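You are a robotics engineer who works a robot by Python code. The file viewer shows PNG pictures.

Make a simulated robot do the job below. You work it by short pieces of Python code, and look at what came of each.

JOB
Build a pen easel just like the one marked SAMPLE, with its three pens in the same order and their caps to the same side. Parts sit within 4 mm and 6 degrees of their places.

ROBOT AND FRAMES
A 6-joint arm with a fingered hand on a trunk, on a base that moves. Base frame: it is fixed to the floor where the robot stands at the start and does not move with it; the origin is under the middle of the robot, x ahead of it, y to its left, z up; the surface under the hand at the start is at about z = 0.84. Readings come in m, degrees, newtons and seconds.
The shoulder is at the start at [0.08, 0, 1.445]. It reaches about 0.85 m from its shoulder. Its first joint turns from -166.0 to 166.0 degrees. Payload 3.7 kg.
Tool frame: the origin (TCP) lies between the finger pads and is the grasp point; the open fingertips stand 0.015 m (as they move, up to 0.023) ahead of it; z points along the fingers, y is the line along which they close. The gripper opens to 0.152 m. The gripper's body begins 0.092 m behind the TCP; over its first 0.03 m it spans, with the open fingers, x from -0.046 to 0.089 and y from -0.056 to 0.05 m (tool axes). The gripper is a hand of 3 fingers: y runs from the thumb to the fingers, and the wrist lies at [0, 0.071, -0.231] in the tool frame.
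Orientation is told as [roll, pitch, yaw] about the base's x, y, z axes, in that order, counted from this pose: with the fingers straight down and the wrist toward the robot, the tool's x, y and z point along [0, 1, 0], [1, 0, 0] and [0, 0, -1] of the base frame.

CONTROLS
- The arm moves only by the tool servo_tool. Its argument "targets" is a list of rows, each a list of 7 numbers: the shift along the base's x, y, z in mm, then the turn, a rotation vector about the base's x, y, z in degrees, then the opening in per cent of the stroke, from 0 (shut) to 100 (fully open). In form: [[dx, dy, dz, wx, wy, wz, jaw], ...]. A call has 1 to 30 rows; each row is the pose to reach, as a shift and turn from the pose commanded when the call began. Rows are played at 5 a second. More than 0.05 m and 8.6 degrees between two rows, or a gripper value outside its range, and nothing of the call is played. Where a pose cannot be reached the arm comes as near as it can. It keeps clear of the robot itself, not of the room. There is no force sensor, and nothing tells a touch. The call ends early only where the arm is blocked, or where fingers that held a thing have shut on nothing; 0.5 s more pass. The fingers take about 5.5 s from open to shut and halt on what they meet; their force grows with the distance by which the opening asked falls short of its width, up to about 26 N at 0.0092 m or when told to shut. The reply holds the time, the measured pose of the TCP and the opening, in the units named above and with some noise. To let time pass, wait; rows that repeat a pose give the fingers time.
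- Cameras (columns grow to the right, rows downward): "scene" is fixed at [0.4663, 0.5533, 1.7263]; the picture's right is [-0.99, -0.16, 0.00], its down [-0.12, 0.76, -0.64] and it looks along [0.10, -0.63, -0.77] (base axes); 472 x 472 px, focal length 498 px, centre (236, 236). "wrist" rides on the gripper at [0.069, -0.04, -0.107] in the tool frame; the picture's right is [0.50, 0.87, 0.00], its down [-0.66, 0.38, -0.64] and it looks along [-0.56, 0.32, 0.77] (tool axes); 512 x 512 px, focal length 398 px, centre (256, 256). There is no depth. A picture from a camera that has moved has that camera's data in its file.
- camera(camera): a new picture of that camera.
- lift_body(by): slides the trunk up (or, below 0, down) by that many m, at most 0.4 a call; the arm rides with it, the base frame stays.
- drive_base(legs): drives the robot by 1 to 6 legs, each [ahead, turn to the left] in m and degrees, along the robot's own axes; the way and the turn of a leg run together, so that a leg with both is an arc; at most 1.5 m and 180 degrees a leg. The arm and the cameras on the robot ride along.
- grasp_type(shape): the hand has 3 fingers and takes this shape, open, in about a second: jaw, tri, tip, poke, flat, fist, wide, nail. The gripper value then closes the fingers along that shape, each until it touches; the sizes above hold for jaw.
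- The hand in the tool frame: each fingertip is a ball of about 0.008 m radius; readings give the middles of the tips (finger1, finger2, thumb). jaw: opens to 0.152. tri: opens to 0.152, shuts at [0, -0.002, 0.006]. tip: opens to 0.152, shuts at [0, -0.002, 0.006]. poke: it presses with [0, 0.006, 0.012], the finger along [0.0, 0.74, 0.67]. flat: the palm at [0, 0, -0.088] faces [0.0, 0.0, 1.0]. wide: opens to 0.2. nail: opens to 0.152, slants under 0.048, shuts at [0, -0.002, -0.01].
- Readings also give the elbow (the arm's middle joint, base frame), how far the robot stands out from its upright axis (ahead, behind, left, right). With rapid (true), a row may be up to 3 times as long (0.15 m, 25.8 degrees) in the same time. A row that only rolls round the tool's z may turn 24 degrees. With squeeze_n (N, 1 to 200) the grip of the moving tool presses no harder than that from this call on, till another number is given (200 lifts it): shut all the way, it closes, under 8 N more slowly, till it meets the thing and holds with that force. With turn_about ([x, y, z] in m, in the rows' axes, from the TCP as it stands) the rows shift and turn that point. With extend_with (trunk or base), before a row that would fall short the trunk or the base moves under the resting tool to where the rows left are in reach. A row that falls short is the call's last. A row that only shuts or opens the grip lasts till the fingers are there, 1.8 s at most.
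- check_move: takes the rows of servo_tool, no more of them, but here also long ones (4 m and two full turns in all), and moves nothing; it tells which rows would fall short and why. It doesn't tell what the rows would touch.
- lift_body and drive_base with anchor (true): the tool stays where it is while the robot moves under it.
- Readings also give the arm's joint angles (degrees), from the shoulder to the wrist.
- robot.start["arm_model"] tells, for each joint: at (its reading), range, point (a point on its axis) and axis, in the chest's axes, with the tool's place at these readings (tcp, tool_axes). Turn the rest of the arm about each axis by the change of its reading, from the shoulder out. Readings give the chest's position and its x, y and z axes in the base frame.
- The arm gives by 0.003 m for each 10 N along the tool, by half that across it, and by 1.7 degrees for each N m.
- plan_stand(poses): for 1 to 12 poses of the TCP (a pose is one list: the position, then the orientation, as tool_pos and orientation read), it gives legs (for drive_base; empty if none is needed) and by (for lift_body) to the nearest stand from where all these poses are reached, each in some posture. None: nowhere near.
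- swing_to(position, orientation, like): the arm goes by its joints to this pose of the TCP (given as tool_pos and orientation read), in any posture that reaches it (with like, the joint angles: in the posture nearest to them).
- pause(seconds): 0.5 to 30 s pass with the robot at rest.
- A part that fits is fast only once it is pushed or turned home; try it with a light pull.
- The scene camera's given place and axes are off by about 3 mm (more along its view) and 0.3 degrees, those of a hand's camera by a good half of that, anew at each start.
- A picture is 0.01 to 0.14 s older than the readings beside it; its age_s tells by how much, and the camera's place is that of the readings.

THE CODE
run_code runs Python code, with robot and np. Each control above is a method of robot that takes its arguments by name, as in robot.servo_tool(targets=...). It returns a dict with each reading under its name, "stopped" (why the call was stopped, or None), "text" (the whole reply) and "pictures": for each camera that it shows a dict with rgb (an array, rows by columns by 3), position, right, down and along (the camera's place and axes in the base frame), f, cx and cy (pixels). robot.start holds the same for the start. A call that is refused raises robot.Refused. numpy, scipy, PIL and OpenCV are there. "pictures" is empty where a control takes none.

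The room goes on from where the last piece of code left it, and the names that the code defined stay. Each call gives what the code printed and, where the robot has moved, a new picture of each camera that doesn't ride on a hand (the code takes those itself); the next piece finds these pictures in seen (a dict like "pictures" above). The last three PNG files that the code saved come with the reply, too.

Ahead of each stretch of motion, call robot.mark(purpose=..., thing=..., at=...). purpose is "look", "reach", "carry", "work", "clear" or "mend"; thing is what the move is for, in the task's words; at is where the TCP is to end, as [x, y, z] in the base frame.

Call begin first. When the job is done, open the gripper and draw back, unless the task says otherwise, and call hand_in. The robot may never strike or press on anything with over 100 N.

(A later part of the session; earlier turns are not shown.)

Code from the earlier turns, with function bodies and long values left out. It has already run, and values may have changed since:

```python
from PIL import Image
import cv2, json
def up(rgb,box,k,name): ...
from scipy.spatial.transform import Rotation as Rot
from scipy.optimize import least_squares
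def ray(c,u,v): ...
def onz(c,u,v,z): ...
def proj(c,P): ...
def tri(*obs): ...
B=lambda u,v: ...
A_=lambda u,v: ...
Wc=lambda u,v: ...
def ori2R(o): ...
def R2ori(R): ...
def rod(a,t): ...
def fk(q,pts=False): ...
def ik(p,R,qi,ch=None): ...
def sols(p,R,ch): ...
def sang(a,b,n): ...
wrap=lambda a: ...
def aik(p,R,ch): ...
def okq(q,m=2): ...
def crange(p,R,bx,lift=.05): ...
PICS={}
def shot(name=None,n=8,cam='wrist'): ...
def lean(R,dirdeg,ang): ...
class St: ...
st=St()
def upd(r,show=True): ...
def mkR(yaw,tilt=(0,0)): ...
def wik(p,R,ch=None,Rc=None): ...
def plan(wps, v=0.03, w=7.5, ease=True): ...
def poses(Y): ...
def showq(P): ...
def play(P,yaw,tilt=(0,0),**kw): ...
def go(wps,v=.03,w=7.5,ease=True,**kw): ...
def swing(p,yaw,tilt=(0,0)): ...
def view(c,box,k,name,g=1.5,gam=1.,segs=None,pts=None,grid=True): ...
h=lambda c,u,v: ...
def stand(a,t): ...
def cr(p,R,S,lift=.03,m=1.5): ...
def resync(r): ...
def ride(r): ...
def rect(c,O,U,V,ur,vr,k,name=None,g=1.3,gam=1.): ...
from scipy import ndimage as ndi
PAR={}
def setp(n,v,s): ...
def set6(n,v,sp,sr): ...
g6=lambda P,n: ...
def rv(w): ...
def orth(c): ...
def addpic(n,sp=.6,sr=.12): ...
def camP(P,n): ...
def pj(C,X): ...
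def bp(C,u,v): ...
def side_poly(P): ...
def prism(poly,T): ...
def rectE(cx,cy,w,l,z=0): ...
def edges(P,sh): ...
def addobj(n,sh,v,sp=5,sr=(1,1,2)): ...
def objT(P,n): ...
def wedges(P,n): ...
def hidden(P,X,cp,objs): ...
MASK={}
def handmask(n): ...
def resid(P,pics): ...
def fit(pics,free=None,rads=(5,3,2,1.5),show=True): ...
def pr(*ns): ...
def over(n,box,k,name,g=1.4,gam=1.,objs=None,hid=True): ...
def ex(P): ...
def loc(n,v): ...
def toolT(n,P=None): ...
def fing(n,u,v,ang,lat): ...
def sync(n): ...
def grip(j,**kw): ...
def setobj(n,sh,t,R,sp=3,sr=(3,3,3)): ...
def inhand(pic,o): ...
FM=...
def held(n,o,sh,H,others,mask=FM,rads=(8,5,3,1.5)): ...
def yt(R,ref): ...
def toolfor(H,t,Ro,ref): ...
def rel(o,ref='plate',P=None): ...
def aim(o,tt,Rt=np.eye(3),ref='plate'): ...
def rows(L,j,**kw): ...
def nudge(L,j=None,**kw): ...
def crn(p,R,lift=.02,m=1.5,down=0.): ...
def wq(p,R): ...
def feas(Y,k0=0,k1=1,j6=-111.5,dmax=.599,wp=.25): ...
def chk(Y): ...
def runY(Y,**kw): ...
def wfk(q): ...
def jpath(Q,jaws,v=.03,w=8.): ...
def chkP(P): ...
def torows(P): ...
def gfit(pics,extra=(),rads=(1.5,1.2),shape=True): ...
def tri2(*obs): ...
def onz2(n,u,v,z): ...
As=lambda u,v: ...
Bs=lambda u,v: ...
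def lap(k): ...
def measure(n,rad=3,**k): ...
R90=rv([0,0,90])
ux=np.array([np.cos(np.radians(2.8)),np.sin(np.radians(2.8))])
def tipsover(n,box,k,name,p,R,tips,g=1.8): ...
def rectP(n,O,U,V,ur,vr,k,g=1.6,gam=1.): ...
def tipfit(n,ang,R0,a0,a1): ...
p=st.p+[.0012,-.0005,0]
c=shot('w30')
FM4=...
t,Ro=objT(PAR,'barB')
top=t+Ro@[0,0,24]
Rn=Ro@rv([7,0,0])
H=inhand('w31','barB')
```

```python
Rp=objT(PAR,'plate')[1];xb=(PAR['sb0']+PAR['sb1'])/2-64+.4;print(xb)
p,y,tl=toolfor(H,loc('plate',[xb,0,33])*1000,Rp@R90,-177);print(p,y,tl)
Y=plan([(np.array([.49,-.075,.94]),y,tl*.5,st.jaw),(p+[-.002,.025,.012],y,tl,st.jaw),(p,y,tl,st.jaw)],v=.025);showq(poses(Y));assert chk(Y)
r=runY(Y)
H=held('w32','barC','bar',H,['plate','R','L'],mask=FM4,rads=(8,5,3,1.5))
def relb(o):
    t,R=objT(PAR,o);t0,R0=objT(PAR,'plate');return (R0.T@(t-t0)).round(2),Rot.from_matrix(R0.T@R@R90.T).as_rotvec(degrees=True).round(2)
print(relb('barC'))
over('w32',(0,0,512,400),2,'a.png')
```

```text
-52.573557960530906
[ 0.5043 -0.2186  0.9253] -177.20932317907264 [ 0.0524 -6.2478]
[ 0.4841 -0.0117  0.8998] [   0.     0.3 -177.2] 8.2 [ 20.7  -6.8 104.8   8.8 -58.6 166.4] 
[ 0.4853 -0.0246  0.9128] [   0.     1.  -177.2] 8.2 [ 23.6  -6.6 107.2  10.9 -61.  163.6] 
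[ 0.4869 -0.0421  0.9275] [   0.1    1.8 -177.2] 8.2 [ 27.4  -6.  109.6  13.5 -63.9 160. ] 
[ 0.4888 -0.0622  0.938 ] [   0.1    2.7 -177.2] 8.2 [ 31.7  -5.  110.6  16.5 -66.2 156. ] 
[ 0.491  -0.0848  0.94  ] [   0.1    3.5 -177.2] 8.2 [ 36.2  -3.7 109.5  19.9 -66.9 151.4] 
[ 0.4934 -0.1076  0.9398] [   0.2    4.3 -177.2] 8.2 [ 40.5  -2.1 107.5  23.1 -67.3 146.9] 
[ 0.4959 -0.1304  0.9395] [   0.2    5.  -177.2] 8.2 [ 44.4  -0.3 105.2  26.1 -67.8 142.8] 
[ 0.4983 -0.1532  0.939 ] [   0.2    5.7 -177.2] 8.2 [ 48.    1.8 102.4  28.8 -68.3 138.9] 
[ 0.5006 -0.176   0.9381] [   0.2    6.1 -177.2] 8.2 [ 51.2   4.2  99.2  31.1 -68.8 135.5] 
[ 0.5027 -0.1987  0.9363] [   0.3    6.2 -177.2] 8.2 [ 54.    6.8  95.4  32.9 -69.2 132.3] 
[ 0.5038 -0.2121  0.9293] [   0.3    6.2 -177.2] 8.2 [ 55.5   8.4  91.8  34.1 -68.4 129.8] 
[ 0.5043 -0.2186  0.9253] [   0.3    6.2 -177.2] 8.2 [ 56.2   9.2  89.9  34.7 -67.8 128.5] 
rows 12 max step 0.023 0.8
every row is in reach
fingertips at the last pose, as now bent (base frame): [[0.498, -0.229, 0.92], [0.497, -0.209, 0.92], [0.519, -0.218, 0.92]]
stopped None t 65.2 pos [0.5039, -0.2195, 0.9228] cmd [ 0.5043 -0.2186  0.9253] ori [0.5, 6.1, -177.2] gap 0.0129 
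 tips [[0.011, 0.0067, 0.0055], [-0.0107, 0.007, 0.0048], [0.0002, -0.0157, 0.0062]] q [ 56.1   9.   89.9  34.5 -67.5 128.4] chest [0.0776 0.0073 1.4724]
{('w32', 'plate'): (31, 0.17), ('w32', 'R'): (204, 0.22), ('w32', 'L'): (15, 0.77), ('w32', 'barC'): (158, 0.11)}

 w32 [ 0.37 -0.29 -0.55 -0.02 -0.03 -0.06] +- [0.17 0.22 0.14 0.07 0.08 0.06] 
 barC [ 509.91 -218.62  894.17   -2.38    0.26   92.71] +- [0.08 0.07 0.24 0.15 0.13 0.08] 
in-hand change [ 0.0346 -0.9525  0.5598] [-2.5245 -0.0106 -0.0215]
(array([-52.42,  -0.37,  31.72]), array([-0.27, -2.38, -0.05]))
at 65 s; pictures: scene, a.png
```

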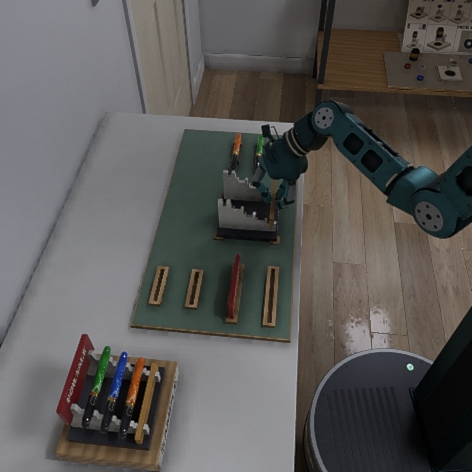

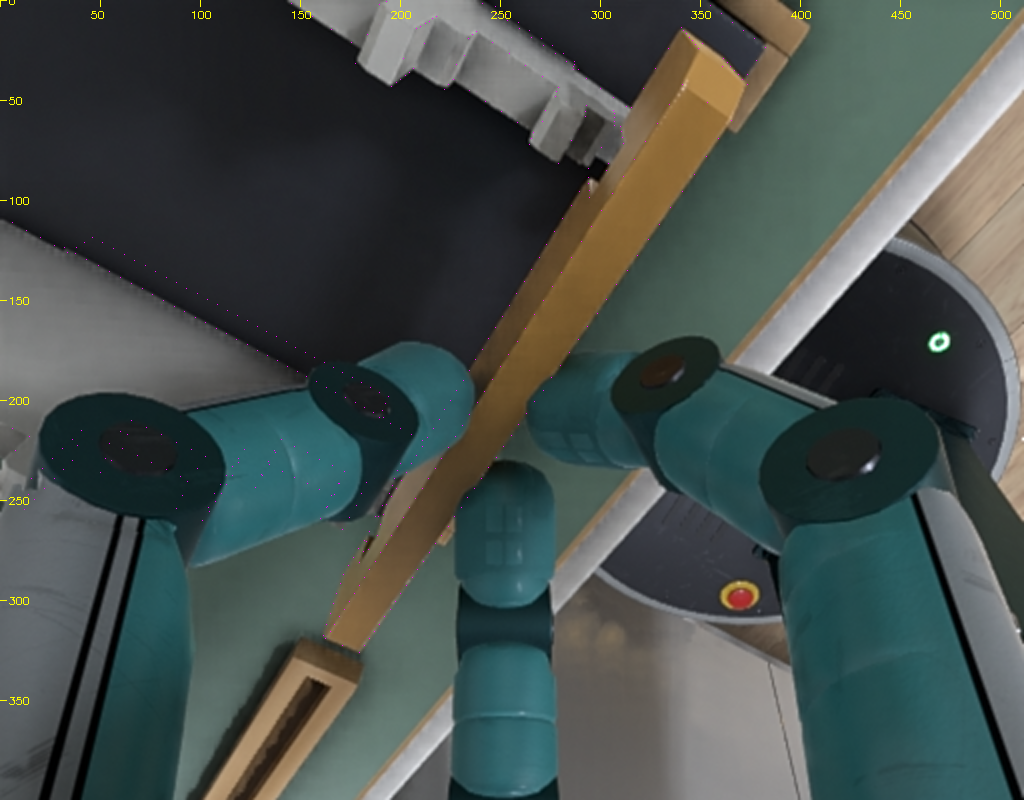

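```python
r=go([(*aim('barC',[-52.5,0.05,17.8],R90),st.jaw)],v=.006)
H=held('w33','barD','bar',H,['plate','R','L'],mask=FM4,rads=(6,3,1.5));print(relb('barD'))
over('w33',(250,0,390,140),7,'a.png',1.8)
c=shot('sc33',cam='scene',n=16);view(c,(240,170,310,250),11,'c.png',2)
```

```text
stopped None t 66.7 pos [0.5036, -0.2191, 0.9122] cmd [ 0.5055 -0.2183  0.9116] ori [0.2, 3.9, -177.1] gap 0.0124 
 tips [[0.0114, 0.0066, 0.0051], [-0.0123, 0.0073, 0.0043], [0.0002, -0.0157, 0.0062]] q [ 55.1  10.3  86.2  32.9 -66.5 128.6] chest [0.0779 0.0072 1.4724]
{('w33', 'plate'): (36, 0.11), ('w33', 'R'): (258, 0.22), ('w33', 'L'): (14, 0.74), ('w33', 'barD'): (149, 0.11)}

 w33 [-0.02  0.51  0.04 -0.01  0.03  0.03] +- [0.13 0.16 0.09 0.06 0.06 0.04] 
 barD [ 510.37 -218.01  880.62   -0.99   -0.92   92.72] +- [0.08 0.06 0.22 0.14 0.14 0.07] 
in-hand change [-0.2602 -0.2835  0.2929] [-0.9031 -0.8568 -0.0636]
(array([-51.94,   0.21,  18.17]), array([ 0.92, -1.  , -0.04]))
at 67 s; pictures: scene, a.png, c.png
```

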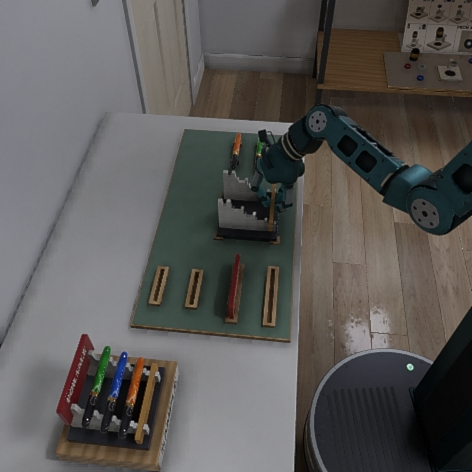

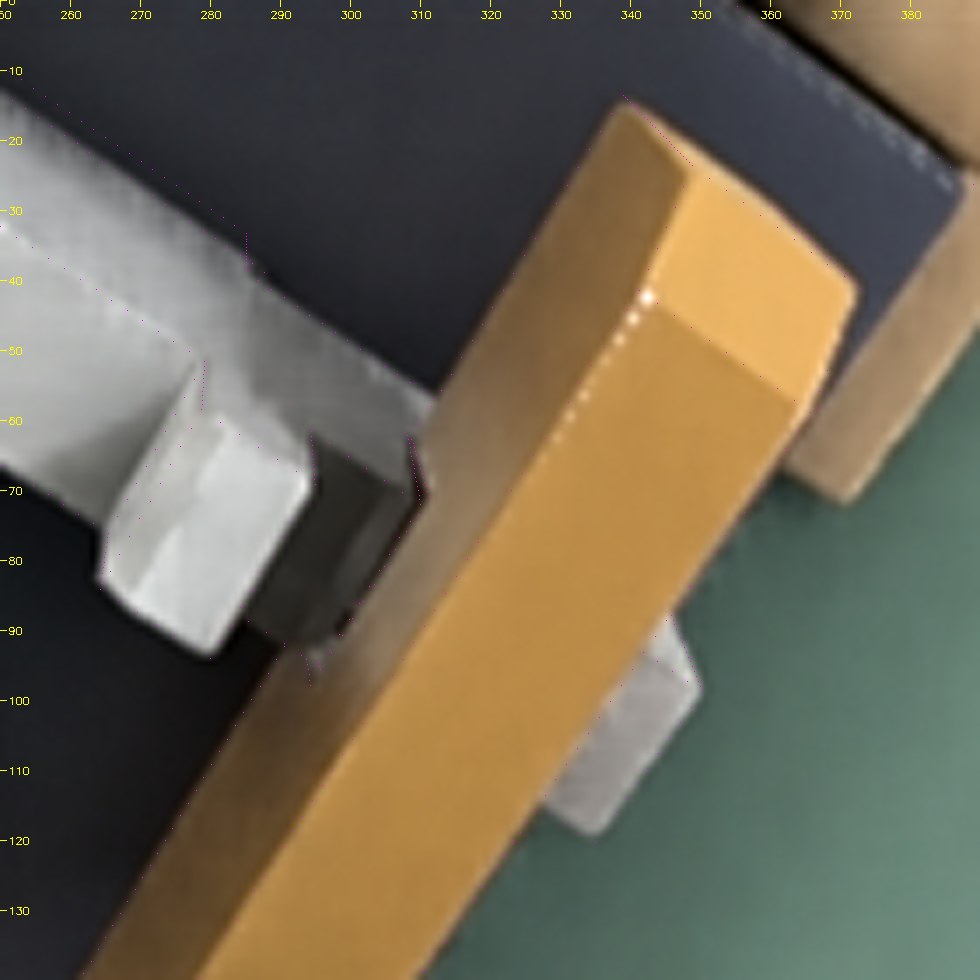

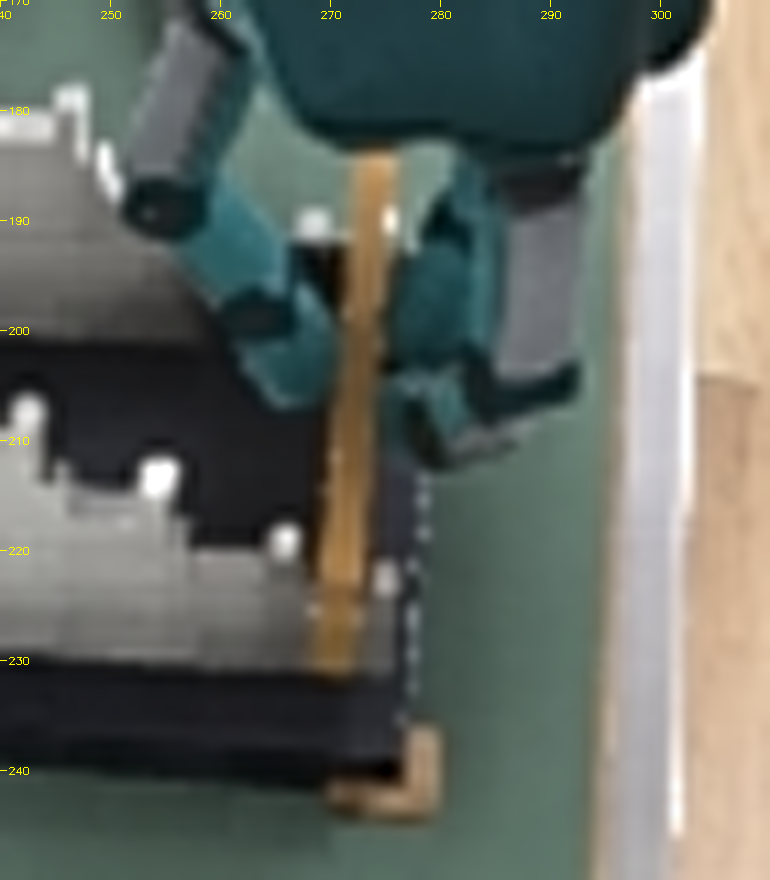

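```python
Rt=rv([.5,-.5,0])@R90
r=rows([aim('barD',[-52.4,0.05,z],Rt) for z in (16.5,14.5,12.3)],st.jaw)
H=held('w34','barE','bar',H,['plate','R','L'],mask=FM4,rads=(6,3,1.5));print(relb('barE'))
over('w34',(250,0,390,140),7,'a.png',1.8)
```

```text
stopped None t 67.8 pos [0.5045, -0.2171, 0.9058] cmd [ 0.5053 -0.2182  0.9057] ori [0.4, 3.4, -177.1] gap 0.0131 
 tips [[0.0114, 0.0066, 0.0051], [-0.0124, 0.0081, 0.0066], [0.0002, -0.0157, 0.0062]] q [ 54.7  10.6  84.6  32.5 -65.5 128.4] chest [0.0776 0.0073 1.4724]
{('w34', 'plate'): (33, 0.33), ('w34', 'R'): (271, 0.24), ('w34', 'L'): (32, 0.39), ('w34', 'barE'): (144, 0.09)}

 w34 [-0.52 -0.05  0.75  0.08  0.04 -0.04] +- [0.13 0.15 0.08 0.06 0.06 0.04] 
 barE [ 509.79 -217.59  874.72    0.54   -0.52   92.86] +- [0.08 0.06 0.2  0.14 0.13 0.06] 
in-hand change [ 0.0431  0.7055 -0.0335] [1.099  0.3684 0.1686]
(array([-52.49,   0.66,  12.27]), array([0.52, 0.54, 0.1 ]))
at 68 s; pictures: scene, a.png
```

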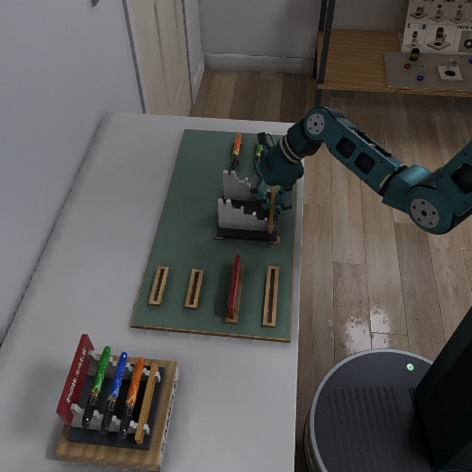

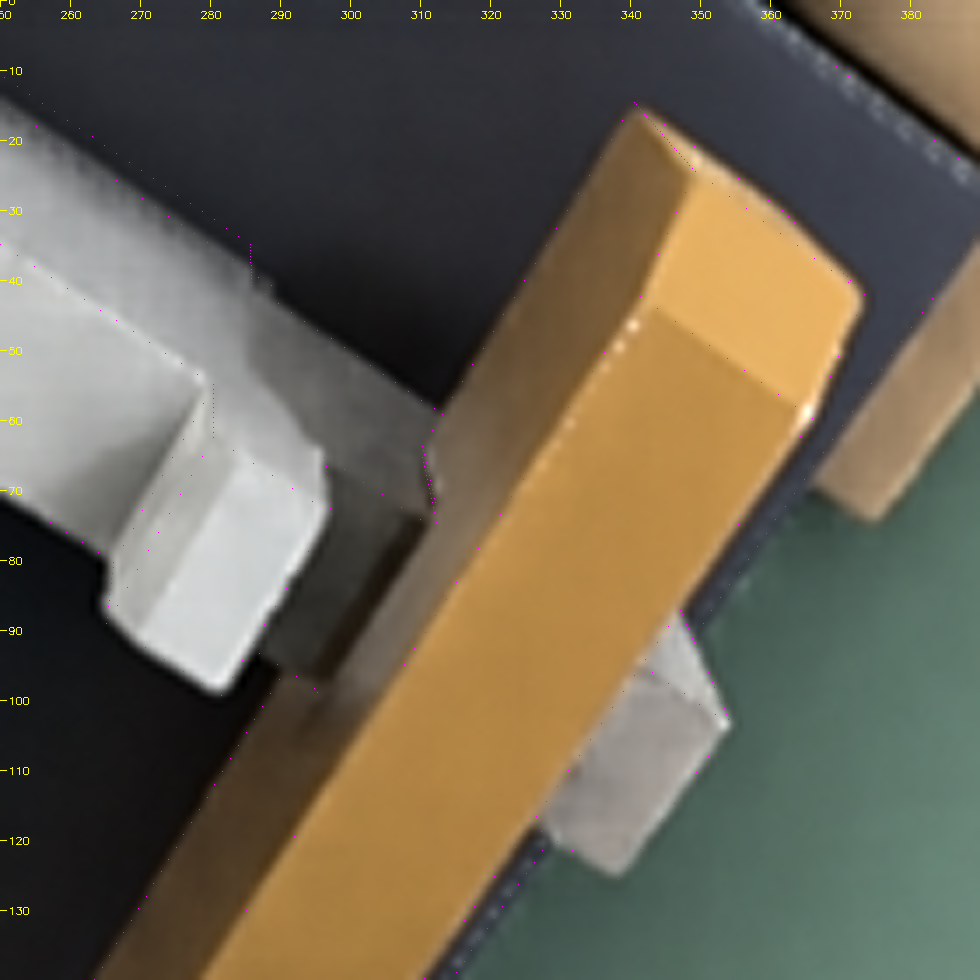

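```python
robot.mark(purpose='work',thing='wooden front bar',at=(st.p+[0,0,-.0095]).tolist())
Rt=rv([.2,.3,0])@R90
r=rows([aim('barE',[-52.5,0.3,z],Rt) for z in (9.5,6.5,3.5,1.3)],st.jaw)
H=held('w35','barF','bar',H,['plate','R','L'],mask=FM4,rads=(6,3,1.5));print(relb('barF'))
over('w35',(250,0,390,140),7,'a.png',1.8)
c=shot('sc35',cam='scene',n=16);view(c,(240,170,310,250),11,'c.png',2)
```

```text
stopped None t 68.9 pos [0.5037, -0.2182, 0.8953] cmd [ 0.5052 -0.2184  0.8947] ori [0.8, 3.5, -177.1] gap 0.0125 
 tips [[0.0114, 0.0066, 0.0051], [-0.0124, 0.0081, 0.0066], [0.0002, -0.0157, 0.0062]] q [ 54.7  10.4  82.7  32.9 -63.4 126.9] chest [0.0778 0.0073 1.4724]
{('w35', 'plate'): (32, 0.34), ('w35', 'R'): (342, 0.34), ('w35', 'L'): (85, 0.31), ('w35', 'barF'): (138, 0.08)}

 w35 [ 0.11 -0.81  0.47  0.03  0.04  0.1 ] +- [0.11 0.1  0.06 0.05 0.05 0.04] 
 barF [ 510.01 -218.13  864.82   -1.35    0.13   93.04] +- [0.07 0.06 0.2  0.14 0.13 0.05] 
in-hand change [-0.0405 -0.7755  0.    ] [-1.8563  0.1164  0.1743]
(array([-52.29,   0.11,   2.37]), array([-0.13, -1.35,  0.27]))
at 69 s; pictures: scene, a.png, c.png
```

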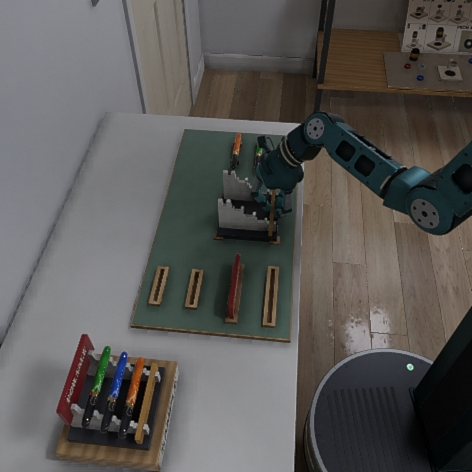

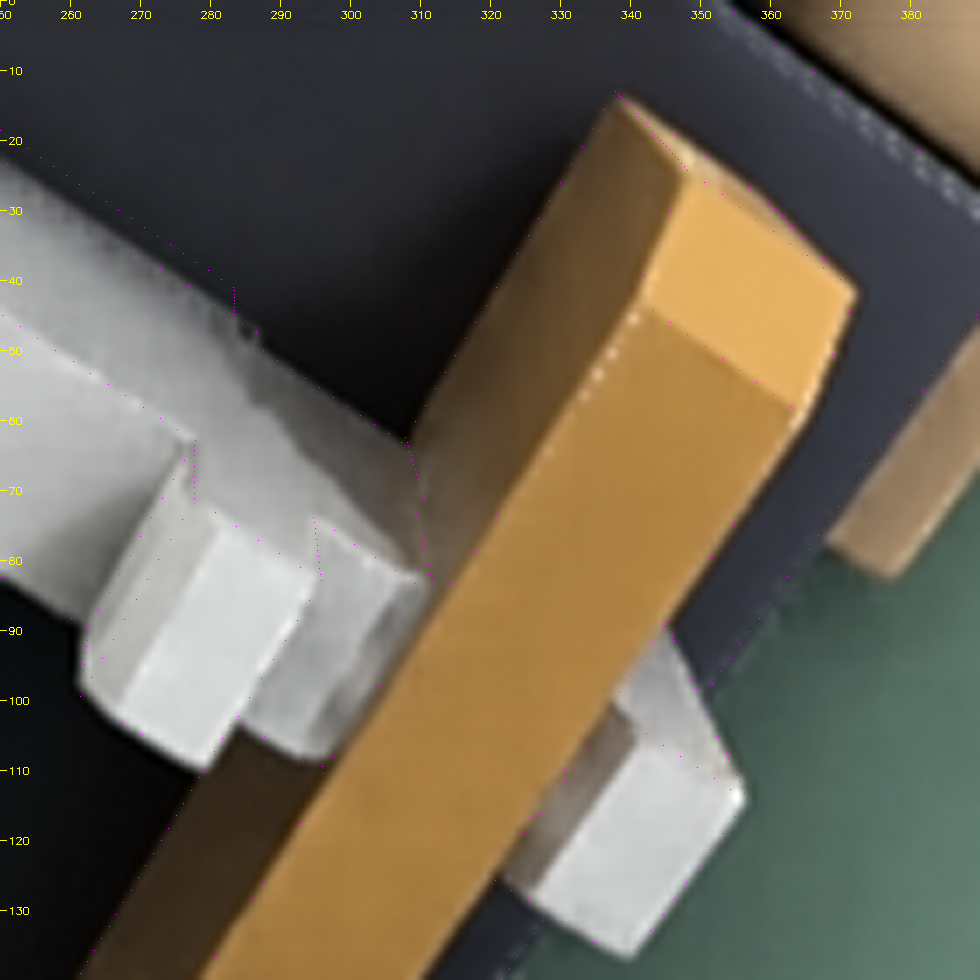

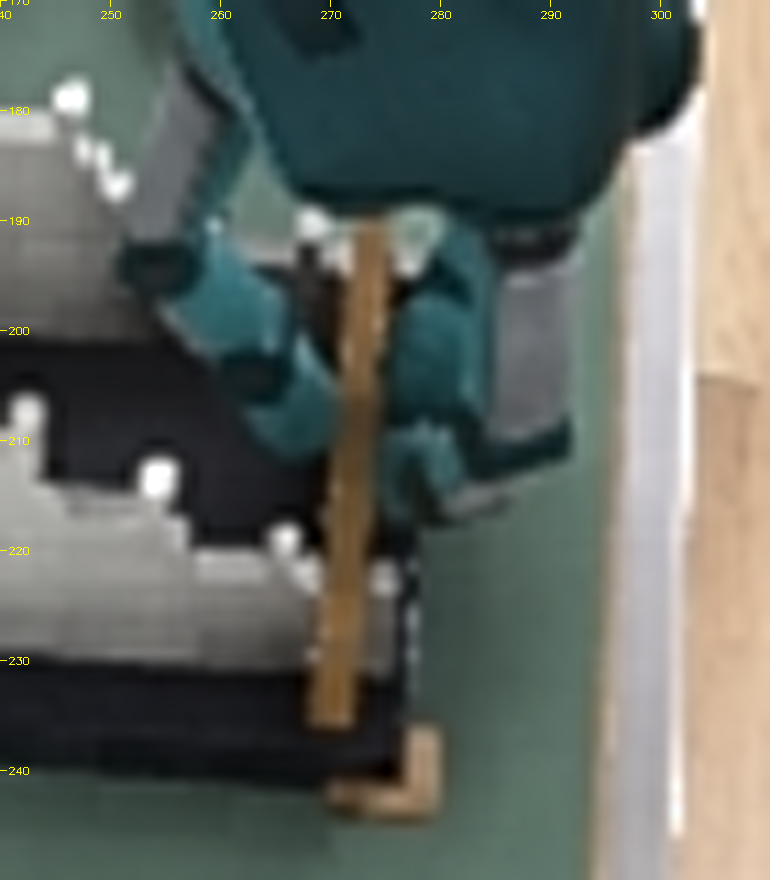

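```python
robot.mark(purpose='clear',thing='wooden front bar',at=(st.p+[0,0,.05]).tolist())
r=grip(21)
H=held('w36','B','bar',H,['plate','R','L'],mask=MASK['w12'],rads=(6,3,1.5));print(relb('B'))
view(PICS['w0'],(115,125,310,300),5,'a.png',1.8);view(PICS['w6'],(0,60,130,260),5,'b.png',1.8);view(PICS['sc25'],(222,125,295,180),13,'c.png',1.8)
```

```text
stopped None t 70.1 pos [0.5033, -0.2182, 0.8949] cmd [ 0.5052 -0.2184  0.8947] ori [0.8, 3.4, -177.0] gap 0.0321 
 tips [[0.0206, 0.0115, 0.0064], [-0.0212, 0.0117, 0.0064], [-0.0002, -0.0245, 0.0059]] q [ 54.7  10.3  82.7  32.9 -63.3 126.8] chest [0.0777 0.0073 1.4724]
{('w36', 'plate'): (34, 0.45), ('w36', 'R'): (338, 0.24), ('w36', 'L'): (185, 0.37), ('w36', 'B'): (176, 0.07)}

 w36 [ 0.2  -0.8   0.5   0.07 -0.02  0.11] +- [0.1  0.1  0.05 0.04 0.04 0.04] 
 B [ 509.57 -218.3   864.84   -0.2     0.15   92.78] +- [0.06 0.06 0.18 0.12 0.13 0.04] 
in-hand change [ 0.1452  0.0207 -0.3772] [ 1.1896  0.0029 -0.186 ]
(array([-52.75,  -0.04,   2.39]), array([-0.16, -0.2 ,  0.02]))
at 70 s; pictures: scene, a.png, b.png, c.png
```

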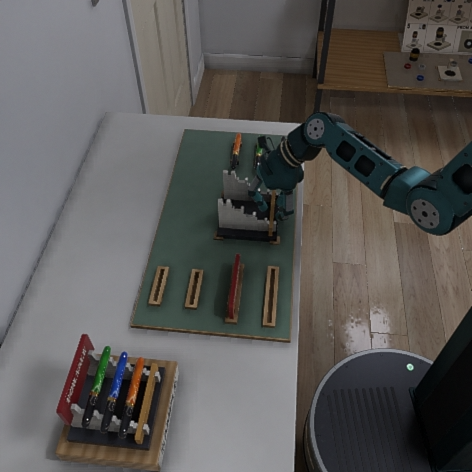

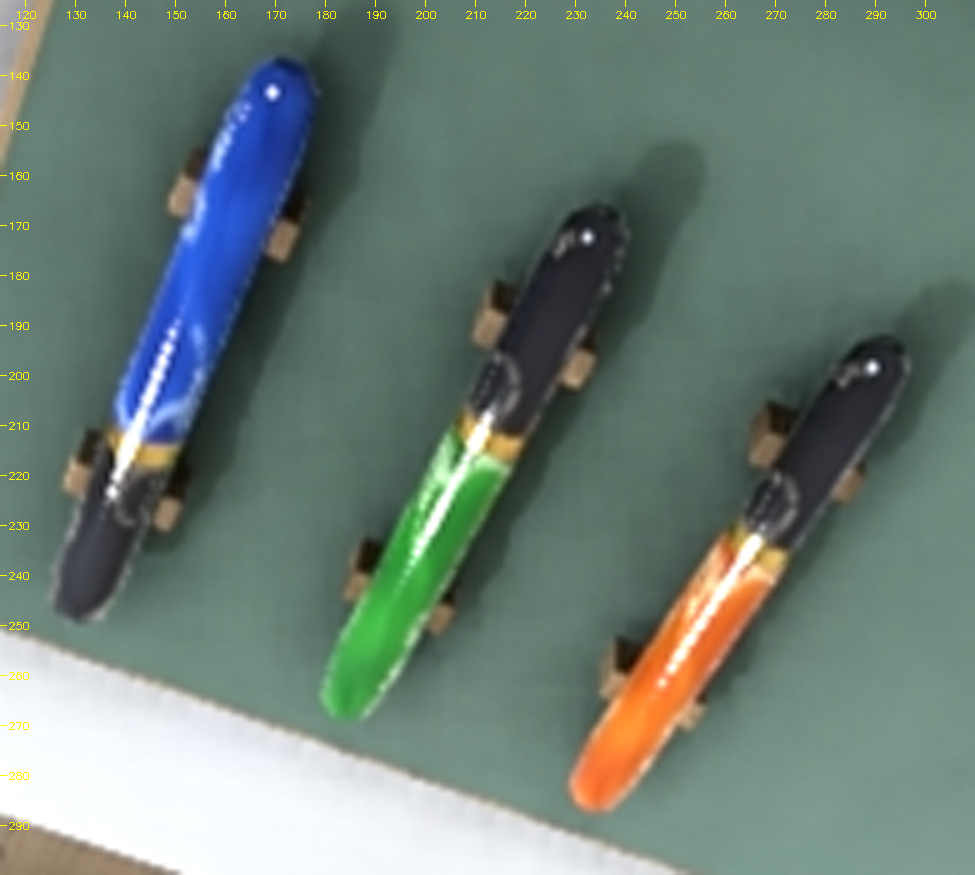

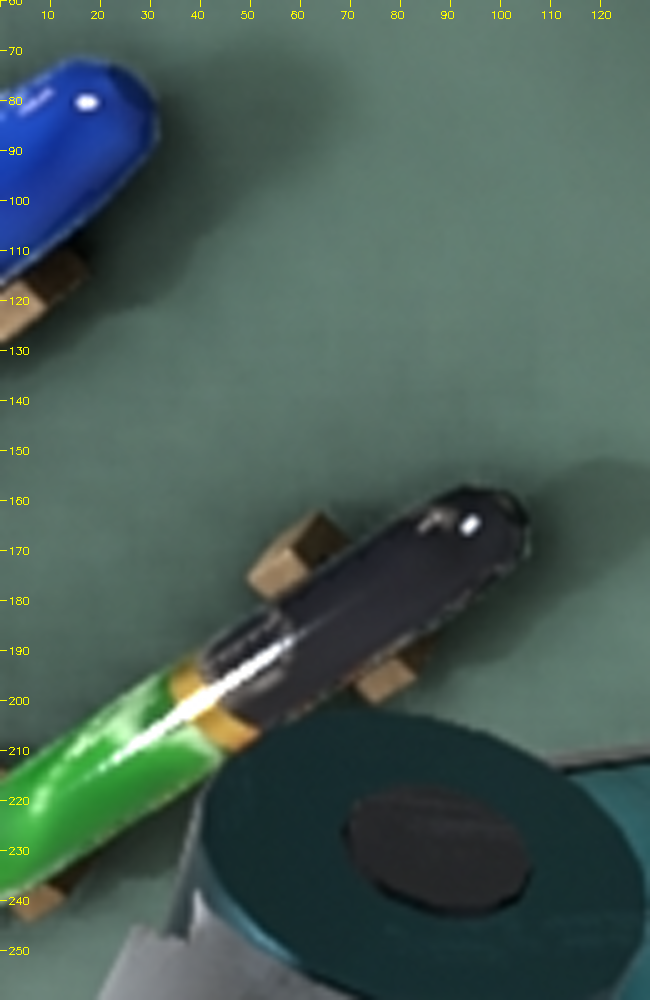

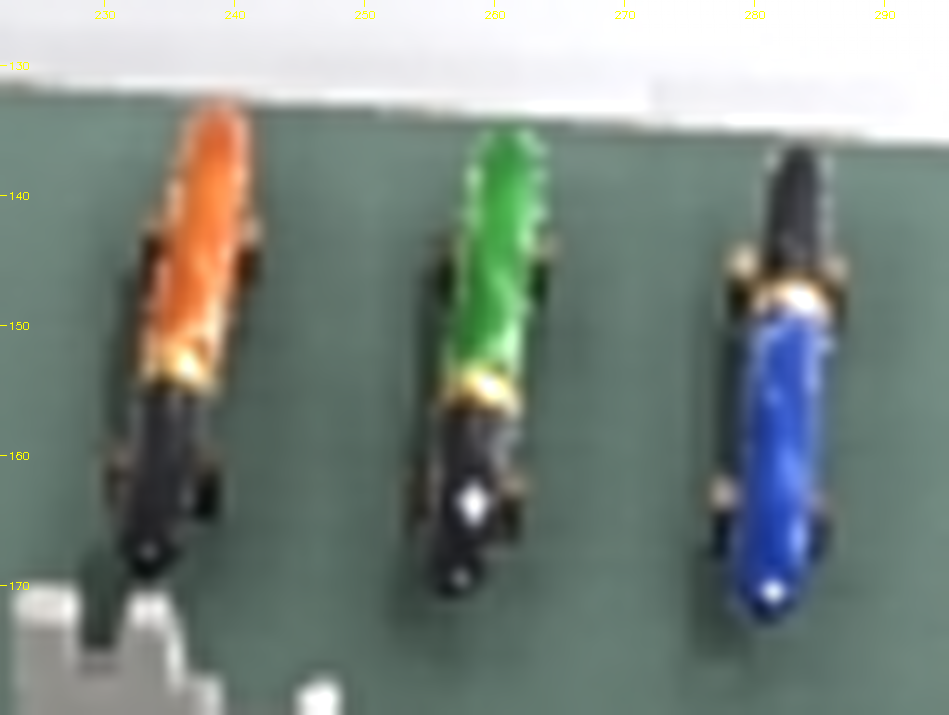

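```python
print(tri2(('w0',213,211.5),('w6',42,202),('sc0',259,155.3)),tri2(('w0',233.5,172),('w6',96,166),('sc0',257,169)),tri2(('w0',171,143.5),('w6',20,84),('sc0',281,170.5)))
print('post',tri2(('w0',212.3,191.5),('w6',55.5,175)),tri2(('w0',230.5,199.5),('w6',77,195.5)))
PS=np.array([130.,5.2,7.,7.,42.])   # length, end radius, shoulder radius, mid radius, shoulder place
PEN={}
def prof(ps):
    e=ps[0]/2-ps[1];s_=np.linspace(-e,e,241);return s_,np.interp(np.abs(s_),[0,ps[4],e],[ps[3],ps[2],ps[1]])
def pdir(x): return rv([0,0,x[3]])@rv([x[4],0,0])@[0,1.,0]
def pdist(x,ps,C,D):
    s_,r_=prof(ps);X=x[:3]+s_[:,None]*pdir(x)-C[0];a=D@X.T;d=np.sqrt(np.maximum((X*X).sum(1)-a*a,0))-r_;j=d.argmin(1);i=np.arange(len(D))
    return d[i,j]*C[2]/a[i,j]
sph=Rot.random(400,random_state=1).apply([0,0,1.])
def phull(x,ps,C):
    s_,r_=prof(ps);pts=[]
    for s1,r1 in list(zip(s_,r_))[::6]:
        X=x[:3]+s1*pdir(x);v=X-C[0];v/=np.linalg.norm(v);a=np.cross(v,[0,0,1.]);a/=np.linalg.norm(a);b=np.cross(v,a);th=np.linspace(0,6.283,60)
        pts.append(pj(C,X+r1*(np.cos(th)[:,None]*a+np.sin(th)[:,None]*b)))
    h=cv2.convexHull(np.concatenate(pts).astype(np.float32))[:,0].astype(float);h=np.r_[h,h[:1]];l=np.r_[0,np.cumsum(np.linalg.norm(np.diff(h,axis=0),axis=1))]
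    t=np.linspace(0,l[-1],int(min(260,l[-1]/1.2)),endpoint=False);u=np.c_[np.interp(t,l,h[:,0]),np.interp(t,l,h[:,1])]
    tg=np.roll(u,-1,0)-np.roll(u,1,0);tg/=np.linalg.norm(tg,axis=1,keepdims=True);return u,tg
def pmeas(n,x,ps,rad):
    c=PICS[n];C=camP(PAR,n);u,tg=phull(x,ps,C);nr=tg[:,::-1]*[1,-1];hm=handmask(n);N=len(hm)
    ok=(u>4).all(1)&(u<N-4).all(1);ok[ok]&=~hm[u[ok,1].astype(int),u[ok,0].astype(int)];u,tg,nr=u[ok],tg[ok],nr[ok]
    if len(u)==0: return np.zeros((0,3))
    ss=np.arange(-rad-.75,rad+.76,.25);pts=u[:,None,None,:]+nr[:,None,None,:]*ss[None,:,None,None]+tg[:,None,None,:]*np.array([-.6,0,.6])[None,None,:,None]-.5
    val=np.stack([ndi.map_coordinates(c['sm'][...,k],[pts[...,1],pts[...,0]],order=3,mode='nearest') for k in range(3)],-1).mean(2)
    dv=val[:,4:]-val[:,:-4];G=np.sqrt((dv**2).mean(-1));s2=ss[2:-2]
    pk=(G[:,1:-1]>=G[:,:-2])&(G[:,1:-1]>G[:,2:])&(G[:,1:-1]>5);sc=np.where(pk,np.sqrt(G[:,1:-1])*np.exp(-.5*(s2[1:-1]/(rad*.6))**2),0);j=sc.argmax(1)+1;ok=sc.max(1)>0
    return np.array([bp(C,*q)[1] for q in (u+nr*s2[j][:,None])[ok]]).reshape(-1,3)
def pfit(see,shape=False,rads=(4,3,2,1.5),sig=(3,3,3,2,2)):
    global PS
    names=sorted({o for v in see.values() for o in v});x0=np.concatenate([PEN[o] for o in names]+[PS]);sg=np.r_[np.tile(sig,len(names)),np.array([4,1,1,1,8])*(1 if shape else 1e-3)];x=x0.copy()
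    for rad in rads:
        ob=[(n,names.index(o),camP(PAR,n),pmeas(n,x[5*names.index(o):][:5],x[-5:],rad)) for n in see for o in see[n]];ob=[o for o in ob if len(o[3])];cs=max(.4,.2*rad)
        def f(y,raw=False):
            z=x0+y*sg;r=[pdist(z[5*i:5*i+5],z[-5:],C,D) for n,i,C,D in ob]
            if raw: return r
            r=np.concatenate(r);return np.r_[np.sign(r)*cs*np.sqrt(np.log1p((r/cs)**2))/.6,y]
        res=least_squares(f,(x-x0)/sg,max_nfev=20);x=x0+res.x*sg
    sd=np.sqrt(np.diag(np.linalg.inv(res.jac.T@res.jac)))*sg
    for i,o in enumerate(names): PEN[o]=x[5*i:5*i+5];print(o,PEN[o].round(2),'+-',sd[5*i:5*i+5].round(2))
    if shape: PS=x[-5:];print('shape',PS.round(2))
    print([(o[0],names[o[1]],len(r),round(float(np.median(abs(r))),2)) for o,r in zip(ob,f(res.x,True))])
def pover(n,box,k,name,pens,g=1.6,objs=None):
    over(n,box,k,name,g) if objs else view(PICS[n],box,k,name,g)
    im=np.array(Image.open(name))
    for o in pens:
        for u in (phull(PEN[o],PS,camP(PAR,n))[0]-box[:2])*k: cv2.circle(im,(int(u[0]),int(u[1])),1,(255,255,0),-1)
    Image.fromarray(im).save(name)
def prel(o,ref='plate'):
    t,R=objT(PAR,ref);x=PEN[o];return (R.T@(x[:3]-t)).round(2),round(x[3]-PAR[ref+'.c'],2),round(x[4],2)
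z0=tri2(('w0',233.5,172),('w6',96,166),('sc0',257,169))[0][2]
for o,a,b in (('blue0',(171,143.5),(130.5,244)),('green0',(233.5,172),(184.5,263.5)),('orange0',(290.5,198),(234,282))):
    A1=onz2('w0',*a,z0);B1=onz2('w0',*b,z0);print(o,A1,B1,np.linalg.norm(A1-B1));PEN[o]=np.r_[(A1+B1)/2,2.8,0];PS[0]=np.linalg.norm(A1-B1)+10.4
for i,o in enumerate(('sO','sB','sG')): PEN[o]=np.r_[loc('smpP',[-30+26*i,0,33.8+16*i])*1000,2.9,0]
addpic('sc25')
pfit({'w0':['blue0','green0','orange0'],'w6':['blue0','green0'],'sc25':['blue0','green0','orange0'],'sc0':['sO','sB','sG'],'w3':['sO'],'w13':['sO']},shape=True,sig=(2,3,1,1,.2))
for o in ('sO','sB','sG'): print(o,prel(o,'smpP'))
pover('w0',(115,125,310,300),5,'a.png',['blue0','green0','orange0']);pover('sc0',(70,335,160,450),9,'b.png',['sO','sB','sG'])
```

```text
(array([ 564.6, -410.5,  870.9]), [[-0.5, 0.1], [0.6, -0.9], [-0.2, -0.2]]) (array([ 563.8, -367.3,  863. ]), [[-0.1, -0.0], [-0.1, -0.5], [-0.1, -0.1]]) (array([ 504.1, -370.2,  863.3]), [[-0.3, 0.0], [-1.2, -1.4], [-0.4, -0.0]])
post (array([ 558.2, -401.2,  853. ]), [[0.1, 0.0], [-0.1, -0.1]]) (array([ 579.5, -405.1,  845. ]), [[-0.1, -0.0], [0.1, 0.1]])
blue0 [ 504.3 -370.2  863. ] [ 510.  -495.3  863. ] 125.22978878845083
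green0 [ 563.9 -367.3  863. ] [ 569.7 -492.   863. ] 124.83481085017911
orange0 [ 623.8 -364.3  863. ] [ 629.5 -489.5  863. ] 125.3296852305949
blue0 [ 507.56 -432.47  862.63    2.56    0.06] +- [0.06 0.49 0.74 0.08 0.18]
green0 [ 567.05 -429.23  863.49    2.57   -0.02] +- [0.16 0.48 0.72 0.08 0.18]
orange0 [ 626.43 -426.15  864.33    2.53   -0.03] +- [0.27 0.49 0.66 0.12 0.18]
sB [716.53 271.03 939.56   2.98  -0.02] +- [0.33 0.55 0.96 0.18 0.2 ]
sG [742.8  271.38 955.38   2.71   0.01] +- [0.36 0.55 0.96 0.17 0.2 ]
sO [690.51 269.48 923.62   2.74  -0.2 ] +- [0.05 0.27 0.09 0.07 0.1 ]
shape [136.35   5.71   7.16   7.28  48.76]
[('w0', 'blue0', 209, 0.25), ('w0', 'green0', 193, 0.26), ('w0', 'orange0', 193, 0.25), ('w6', 'blue0', 49, 0.15), ('w6', 'green0', 114, 0.24), ('sc25', 'blue0', 65, 0.58), ('sc25', 'green0', 65, 0.49), ('sc25', 'orange0', 64, 0.4), ('sc0', 'sO', 142, 0.23), ('sc0', 'sB', 141, 0.23), ('sc0', 'sG', 140, 0.2), ('w3', 'sO', 145, 0.19), ('w13', 'sO', 146, 0.22)]
sO (array([-30.08,   0.2 ,  33.94]), np.float64(-0.19), np.float64(-0.2))
sB (array([-4.01,  0.43, 49.88]), np.float64(0.05), np.float64(-0.02))
sG (array([22.25, -0.56, 65.7 ]), np.float64(-0.21), np.float64(0.01))
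at 70 s; pictures: a.png, b.png
```

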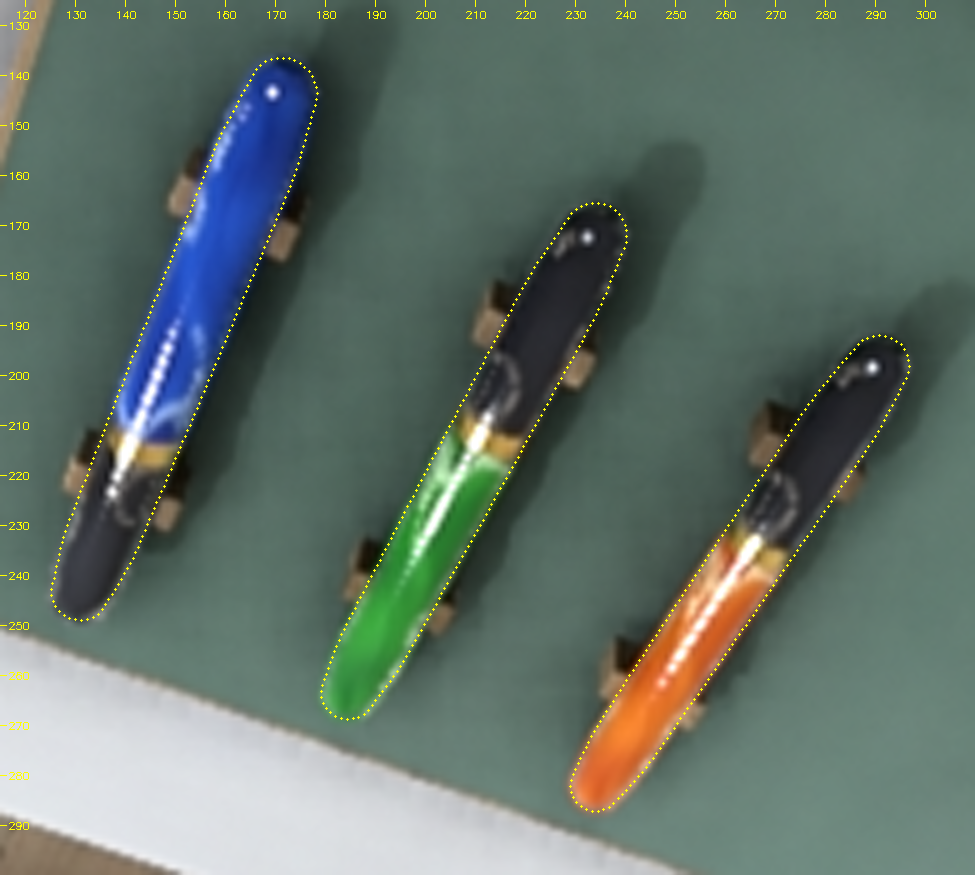

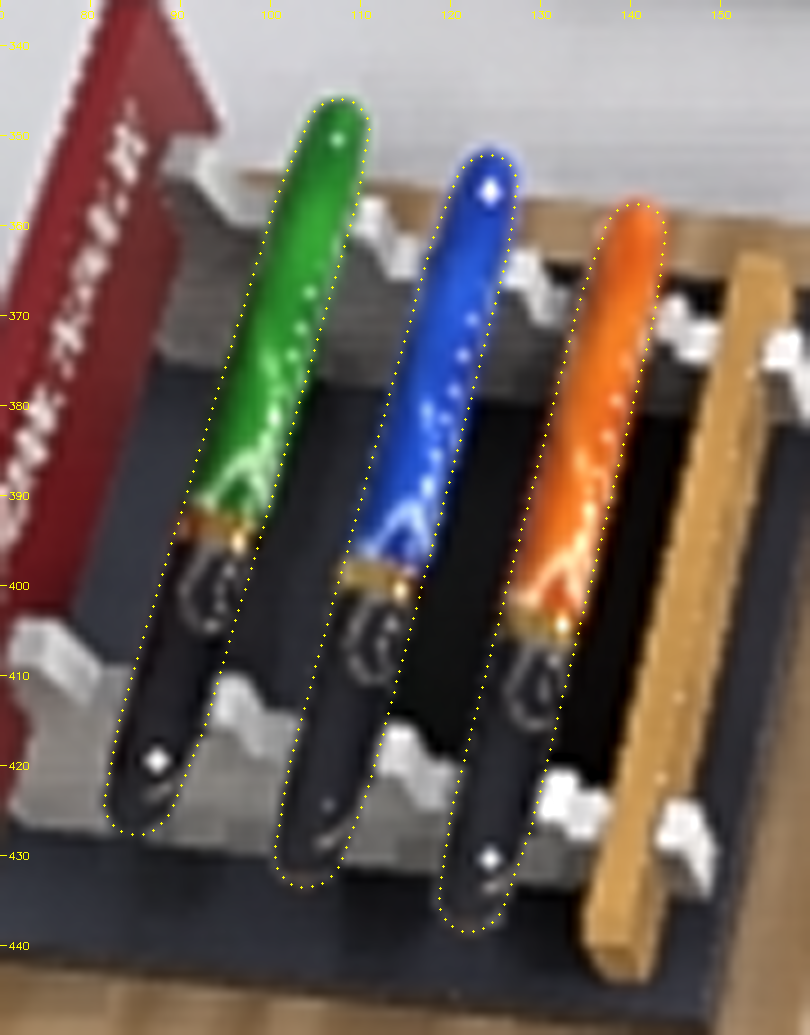

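```python
def stand2(a,t):
    xy,Rz_=stand(a,t);h=np.arctan2(st.Rc[1,0],st.Rc[0,0]);R0=rod([0,0,1],h);return st.ch[:2]+(R0@np.r_[xy,0])[:2],R0@Rz_
uy=np.array([-ux[1],ux[0]]);e3=np.r_[ux,0]
def pg(o,sgn): return np.r_[PEN[o][:2]/1000,.8713]+e3*.005*sgn
pl=lambda i:loc('plate',[-30+26*i-3,0,33.9+16*i+8.5])
for a,t in [(0,-40),(0,-60),(0,-80),(.02,-50),(.02,-70),(.04,-50),(.04,-70),(.05,-90)]:
    S=stand2(a,t);print('##',a,t,S[0],S[0]+.08*S[1][:2,0])
    print('  orange',cr(pg('orange0',-1),mkR(183),S),cr(pl(0),mkR(183,uy*15),S),'| blue243',cr(pg('blue0',1),mkR(243),S),cr(pl(1),mkR(63,uy*8),S),'| blue3',cr(pg('blue0',1),mkR(3),S),cr(pl(1),mkR(183,uy*8),S))
    print('  green63',cr(pg('green0',-1),mkR(63),S),cr(pl(2),mkR(63,uy*8),S),'| sign123',cr(loc('sign0',[0,-4,52]),mkR(123),S),cr(loc('plate',[54,0,110]),mkR(123),S))
```

```text
## 0 -40 [0.0777 0.0073] [ 0.1482 -0.0305]
  orange 1.20-1.30(130) 1.29-1.48(152) | blue243 1.29-1.29(67) 1.41-1.48(-83) | blue3 -- 1.26-1.48(154)
  green63 1.20-1.33(-104) 1.41-1.48(-81) | sign123 1.29-1.48(-118) 1.23-1.48(-147)
## 0 -60 [0.0777 0.0073] [ 0.131  -0.0523]
  orange 1.20-1.31(132) 1.28-1.48(156) | blue243 1.29-1.31(70) 1.42-1.48(-79) | blue3 -- 1.25-1.48(157)
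  green63 1.20-1.32(-102) 1.41-1.46(-78) | sign123 1.29-1.48(-115) 1.22-1.48(-144)
## 0 -80 [0.0777 0.0073] [ 0.1074 -0.067 ]
  orange 1.20-1.29(134) 1.26-1.48(159) | blue243 1.27-1.30(73) 1.40-1.45(-77) | blue3 -- 1.23-1.48(159)
  green63 1.20-1.29(-99) 1.39-1.42(-77) | sign123 1.27-1.48(-114) 1.20-1.48(-142)
## 0.02 -50 [0.0966 0.0029] [ 0.1594 -0.0466]
  orange 1.20-1.35(131) 1.30-1.48(154) | blue243 1.32-1.34(67) 1.43-1.48(-83) | blue3 -- 1.28-1.48(155)
  green63 1.20-1.37(-104) 1.43-1.48(-81) | sign123 1.31-1.48(-115) 1.25-1.48(-146)
## 0.02 -70 [ 0.095  -0.0001] [ 0.1371 -0.0681]
  orange 1.20-1.35(134) 1.29-1.48(157) | blue243 1.32-1.35(68) 1.43-1.48(-78) | blue3 -- 1.26-1.48(158)
  green63 1.20-1.36(-102) 1.43-1.47(-77) | sign123 1.30-1.48(-113) 1.24-1.48(-143)
## 0.04 -50 [ 0.1154 -0.0015] [ 0.1783 -0.051 ]
  orange 1.20-1.38(131) 1.31-1.48(153) | blue243 1.35-1.37(64) 1.45-1.48(-83) | blue3 -- 1.29-1.48(154)
  green63 1.20-1.40(-106) 1.45-1.48(-82) | sign123 1.32-1.48(-115) 1.28-1.48(-146)
## 0.04 -70 [ 0.1122 -0.0075] [ 0.1544 -0.0755]
  orange 1.20-1.38(134) 1.30-1.48(158) | blue243 1.34-1.38(68) 1.45-1.48(-78) | blue3 -- 1.28-1.48(159)
  green63 1.20-1.39(-103) 1.45-1.48(-76) | sign123 1.31-1.48(-111) 1.26-1.48(-143)
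## 0.05 -90 [ 0.1154 -0.0173] [ 0.1318 -0.0956]
  orange 1.20-1.38(137) 1.29-1.48(161) | blue243 1.33-1.39(71) 1.44-1.48(-75) | blue3 -- 1.26-1.48(162)
  green63 1.20-1.38(-100) 1.44-1.47(-72) | sign123 1.30-1.48(-110) 1.25-1.48(-139)
at 70 s; pictures: none, as the robot has not moved
```

```python
robot.mark(purpose='reach',thing='orange pen',at=pg('orange0',-1).tolist())
Y=plan([(st.p+[-.001,0,.03],st.yaw,st.tilt,22),(np.array([.525,-.27,1.0]),-177.4,st.tilt*.5,24),(np.array([.595,-.39,1.06]),-177.4,(0,0),25)]);showq(poses(Y));assert chk(Y)
r=runY(Y)
c=shot('w37')
r=robot.drive_base(legs=[[.02,-50]],anchor=True);upd(r);print(r['text'])
```

```text
[ 0.5044 -0.2184  0.9057] [   0.7    3.6 -177.2] 21.4 [ 54.6  10.2  84.9  32.4 -65.  128.3] 
[ 0.5042 -0.2185  0.9276] [   0.7    3.6 -177.2] 22.1 [ 54.6  10.2  89.7  31.4 -69.  131. ] 
[ 0.5075 -0.2274  0.9531] [   0.6    3.2 -177.2] 22.8 [ 55.1  12.2  92.6  30.5 -73.8 133.3] 
[ 0.5138 -0.2433  0.9744] [   0.5    2.6 -177.3] 23.4 [ 56.   15.7  92.4  30.1 -77.5 134.5] 
[ 0.5214 -0.262   0.993 ] [   0.4    2.  -177.4] 23.9 [ 56.9  19.8  90.4  29.9 -80.3 135.1] 
[ 0.5306 -0.2817  1.0096] [   0.3    1.5 -177.4] 24.2 [ 57.8  24.2  87.2  29.9 -82.  135. ] 
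[ 0.5413 -0.3022  1.0244] [   0.2    1.1 -177.4] 24.5 [ 58.5  28.9  82.6  30.  -82.7 134.6] 
[ 0.5534 -0.3233  1.037 ] [   0.2    0.8 -177.4] 24.7 [ 59.   33.8  76.5  30.1 -82.4 133.7] 
[ 0.5665 -0.345   1.0474] [   0.1    0.5 -177.4] 24.9 [ 59.5  39.2  68.8  30.3 -80.8 132.1] 
[ 0.5804 -0.3673  1.0551] [   0.     0.2 -177.4] 25.0 [ 60.   45.2  58.7  30.7 -77.7 129.7] 
[ 0.5901 -0.3824  1.0587] [   0.     0.1 -177.4] 25.0 [ 60.2  49.8  49.9  31.3 -74.4 127.3] 
[ 0.595 -0.39   1.06 ] [   0.     0.  -177.4] 25.0 [ 60.3  52.6  44.5  31.7 -72.2 125.8] 
rows 12 max step 0.027 0.6
every row is in reach
fingertips at the last pose, as now bent (base frame): [[0.583, -0.411, 1.054], [0.581, -0.37, 1.054], [0.618, -0.389, 1.054]]
stopped None t 73.0 pos [0.5957, -0.39, 1.0595] cmd [ 0.595 -0.39   1.06 ] ori [0.0, 0.0, -177.7] gap 0.0376 
 tips [[0.0234, 0.014, 0.006], [-0.023, 0.0132, 0.0057], [-0.0004, -0.0268, 0.0053]] q [ 60.4  52.5  44.7  31.6 -72.2 126. ] chest [0.0777 0.0072 1.4724]
stopped None t 80.6 pos [0.6038, -0.3794, 1.0589] cmd [ 0.595 -0.39   1.06 ] ori [0.0, 0.0, -176.2] gap 0.0376 
 tips [[0.0234, 0.014, 0.006], [-0.023, 0.0132, 0.0057], [-0.0004, -0.0268, 0.0053]] q [  5.4  39.8  70.7  27.9 -81.3 136.8] chest [0.0983 0.0032 1.4727]
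time: 80.6
tool_pos: [0.6038, -0.3794, 1.0589]
orientation: [0.0, 0.0, -176.2]
finger_gap: 0.0376
shape: jaw
fingertips: [[0.0234, 0.014, 0.006], [-0.023, 0.0132, 0.0057], [-0.0004, -0.0268, 0.0053]]
joint angles: [5.4, 39.8, 0.0, 70.7, 27.9, -81.3, 136.8]
elbow: [0.3421, -0.2086, 1.231]
trunk travel left (down, up): [-0.832, 0.008]
robot x, y, heading: [0.0961, 0.0056, -37.0]
stands out: [0.74, 0.268, 0.304, 0.304]
chest position: [0.0983, 0.0032, 1.4727]
chest axes: [[0.7987, -0.6017, -0.0003], [0.6017, 0.7987, -0.0001], [0.0003, -0.0001, 1.0]]
at 81 s; pictures: scene
```

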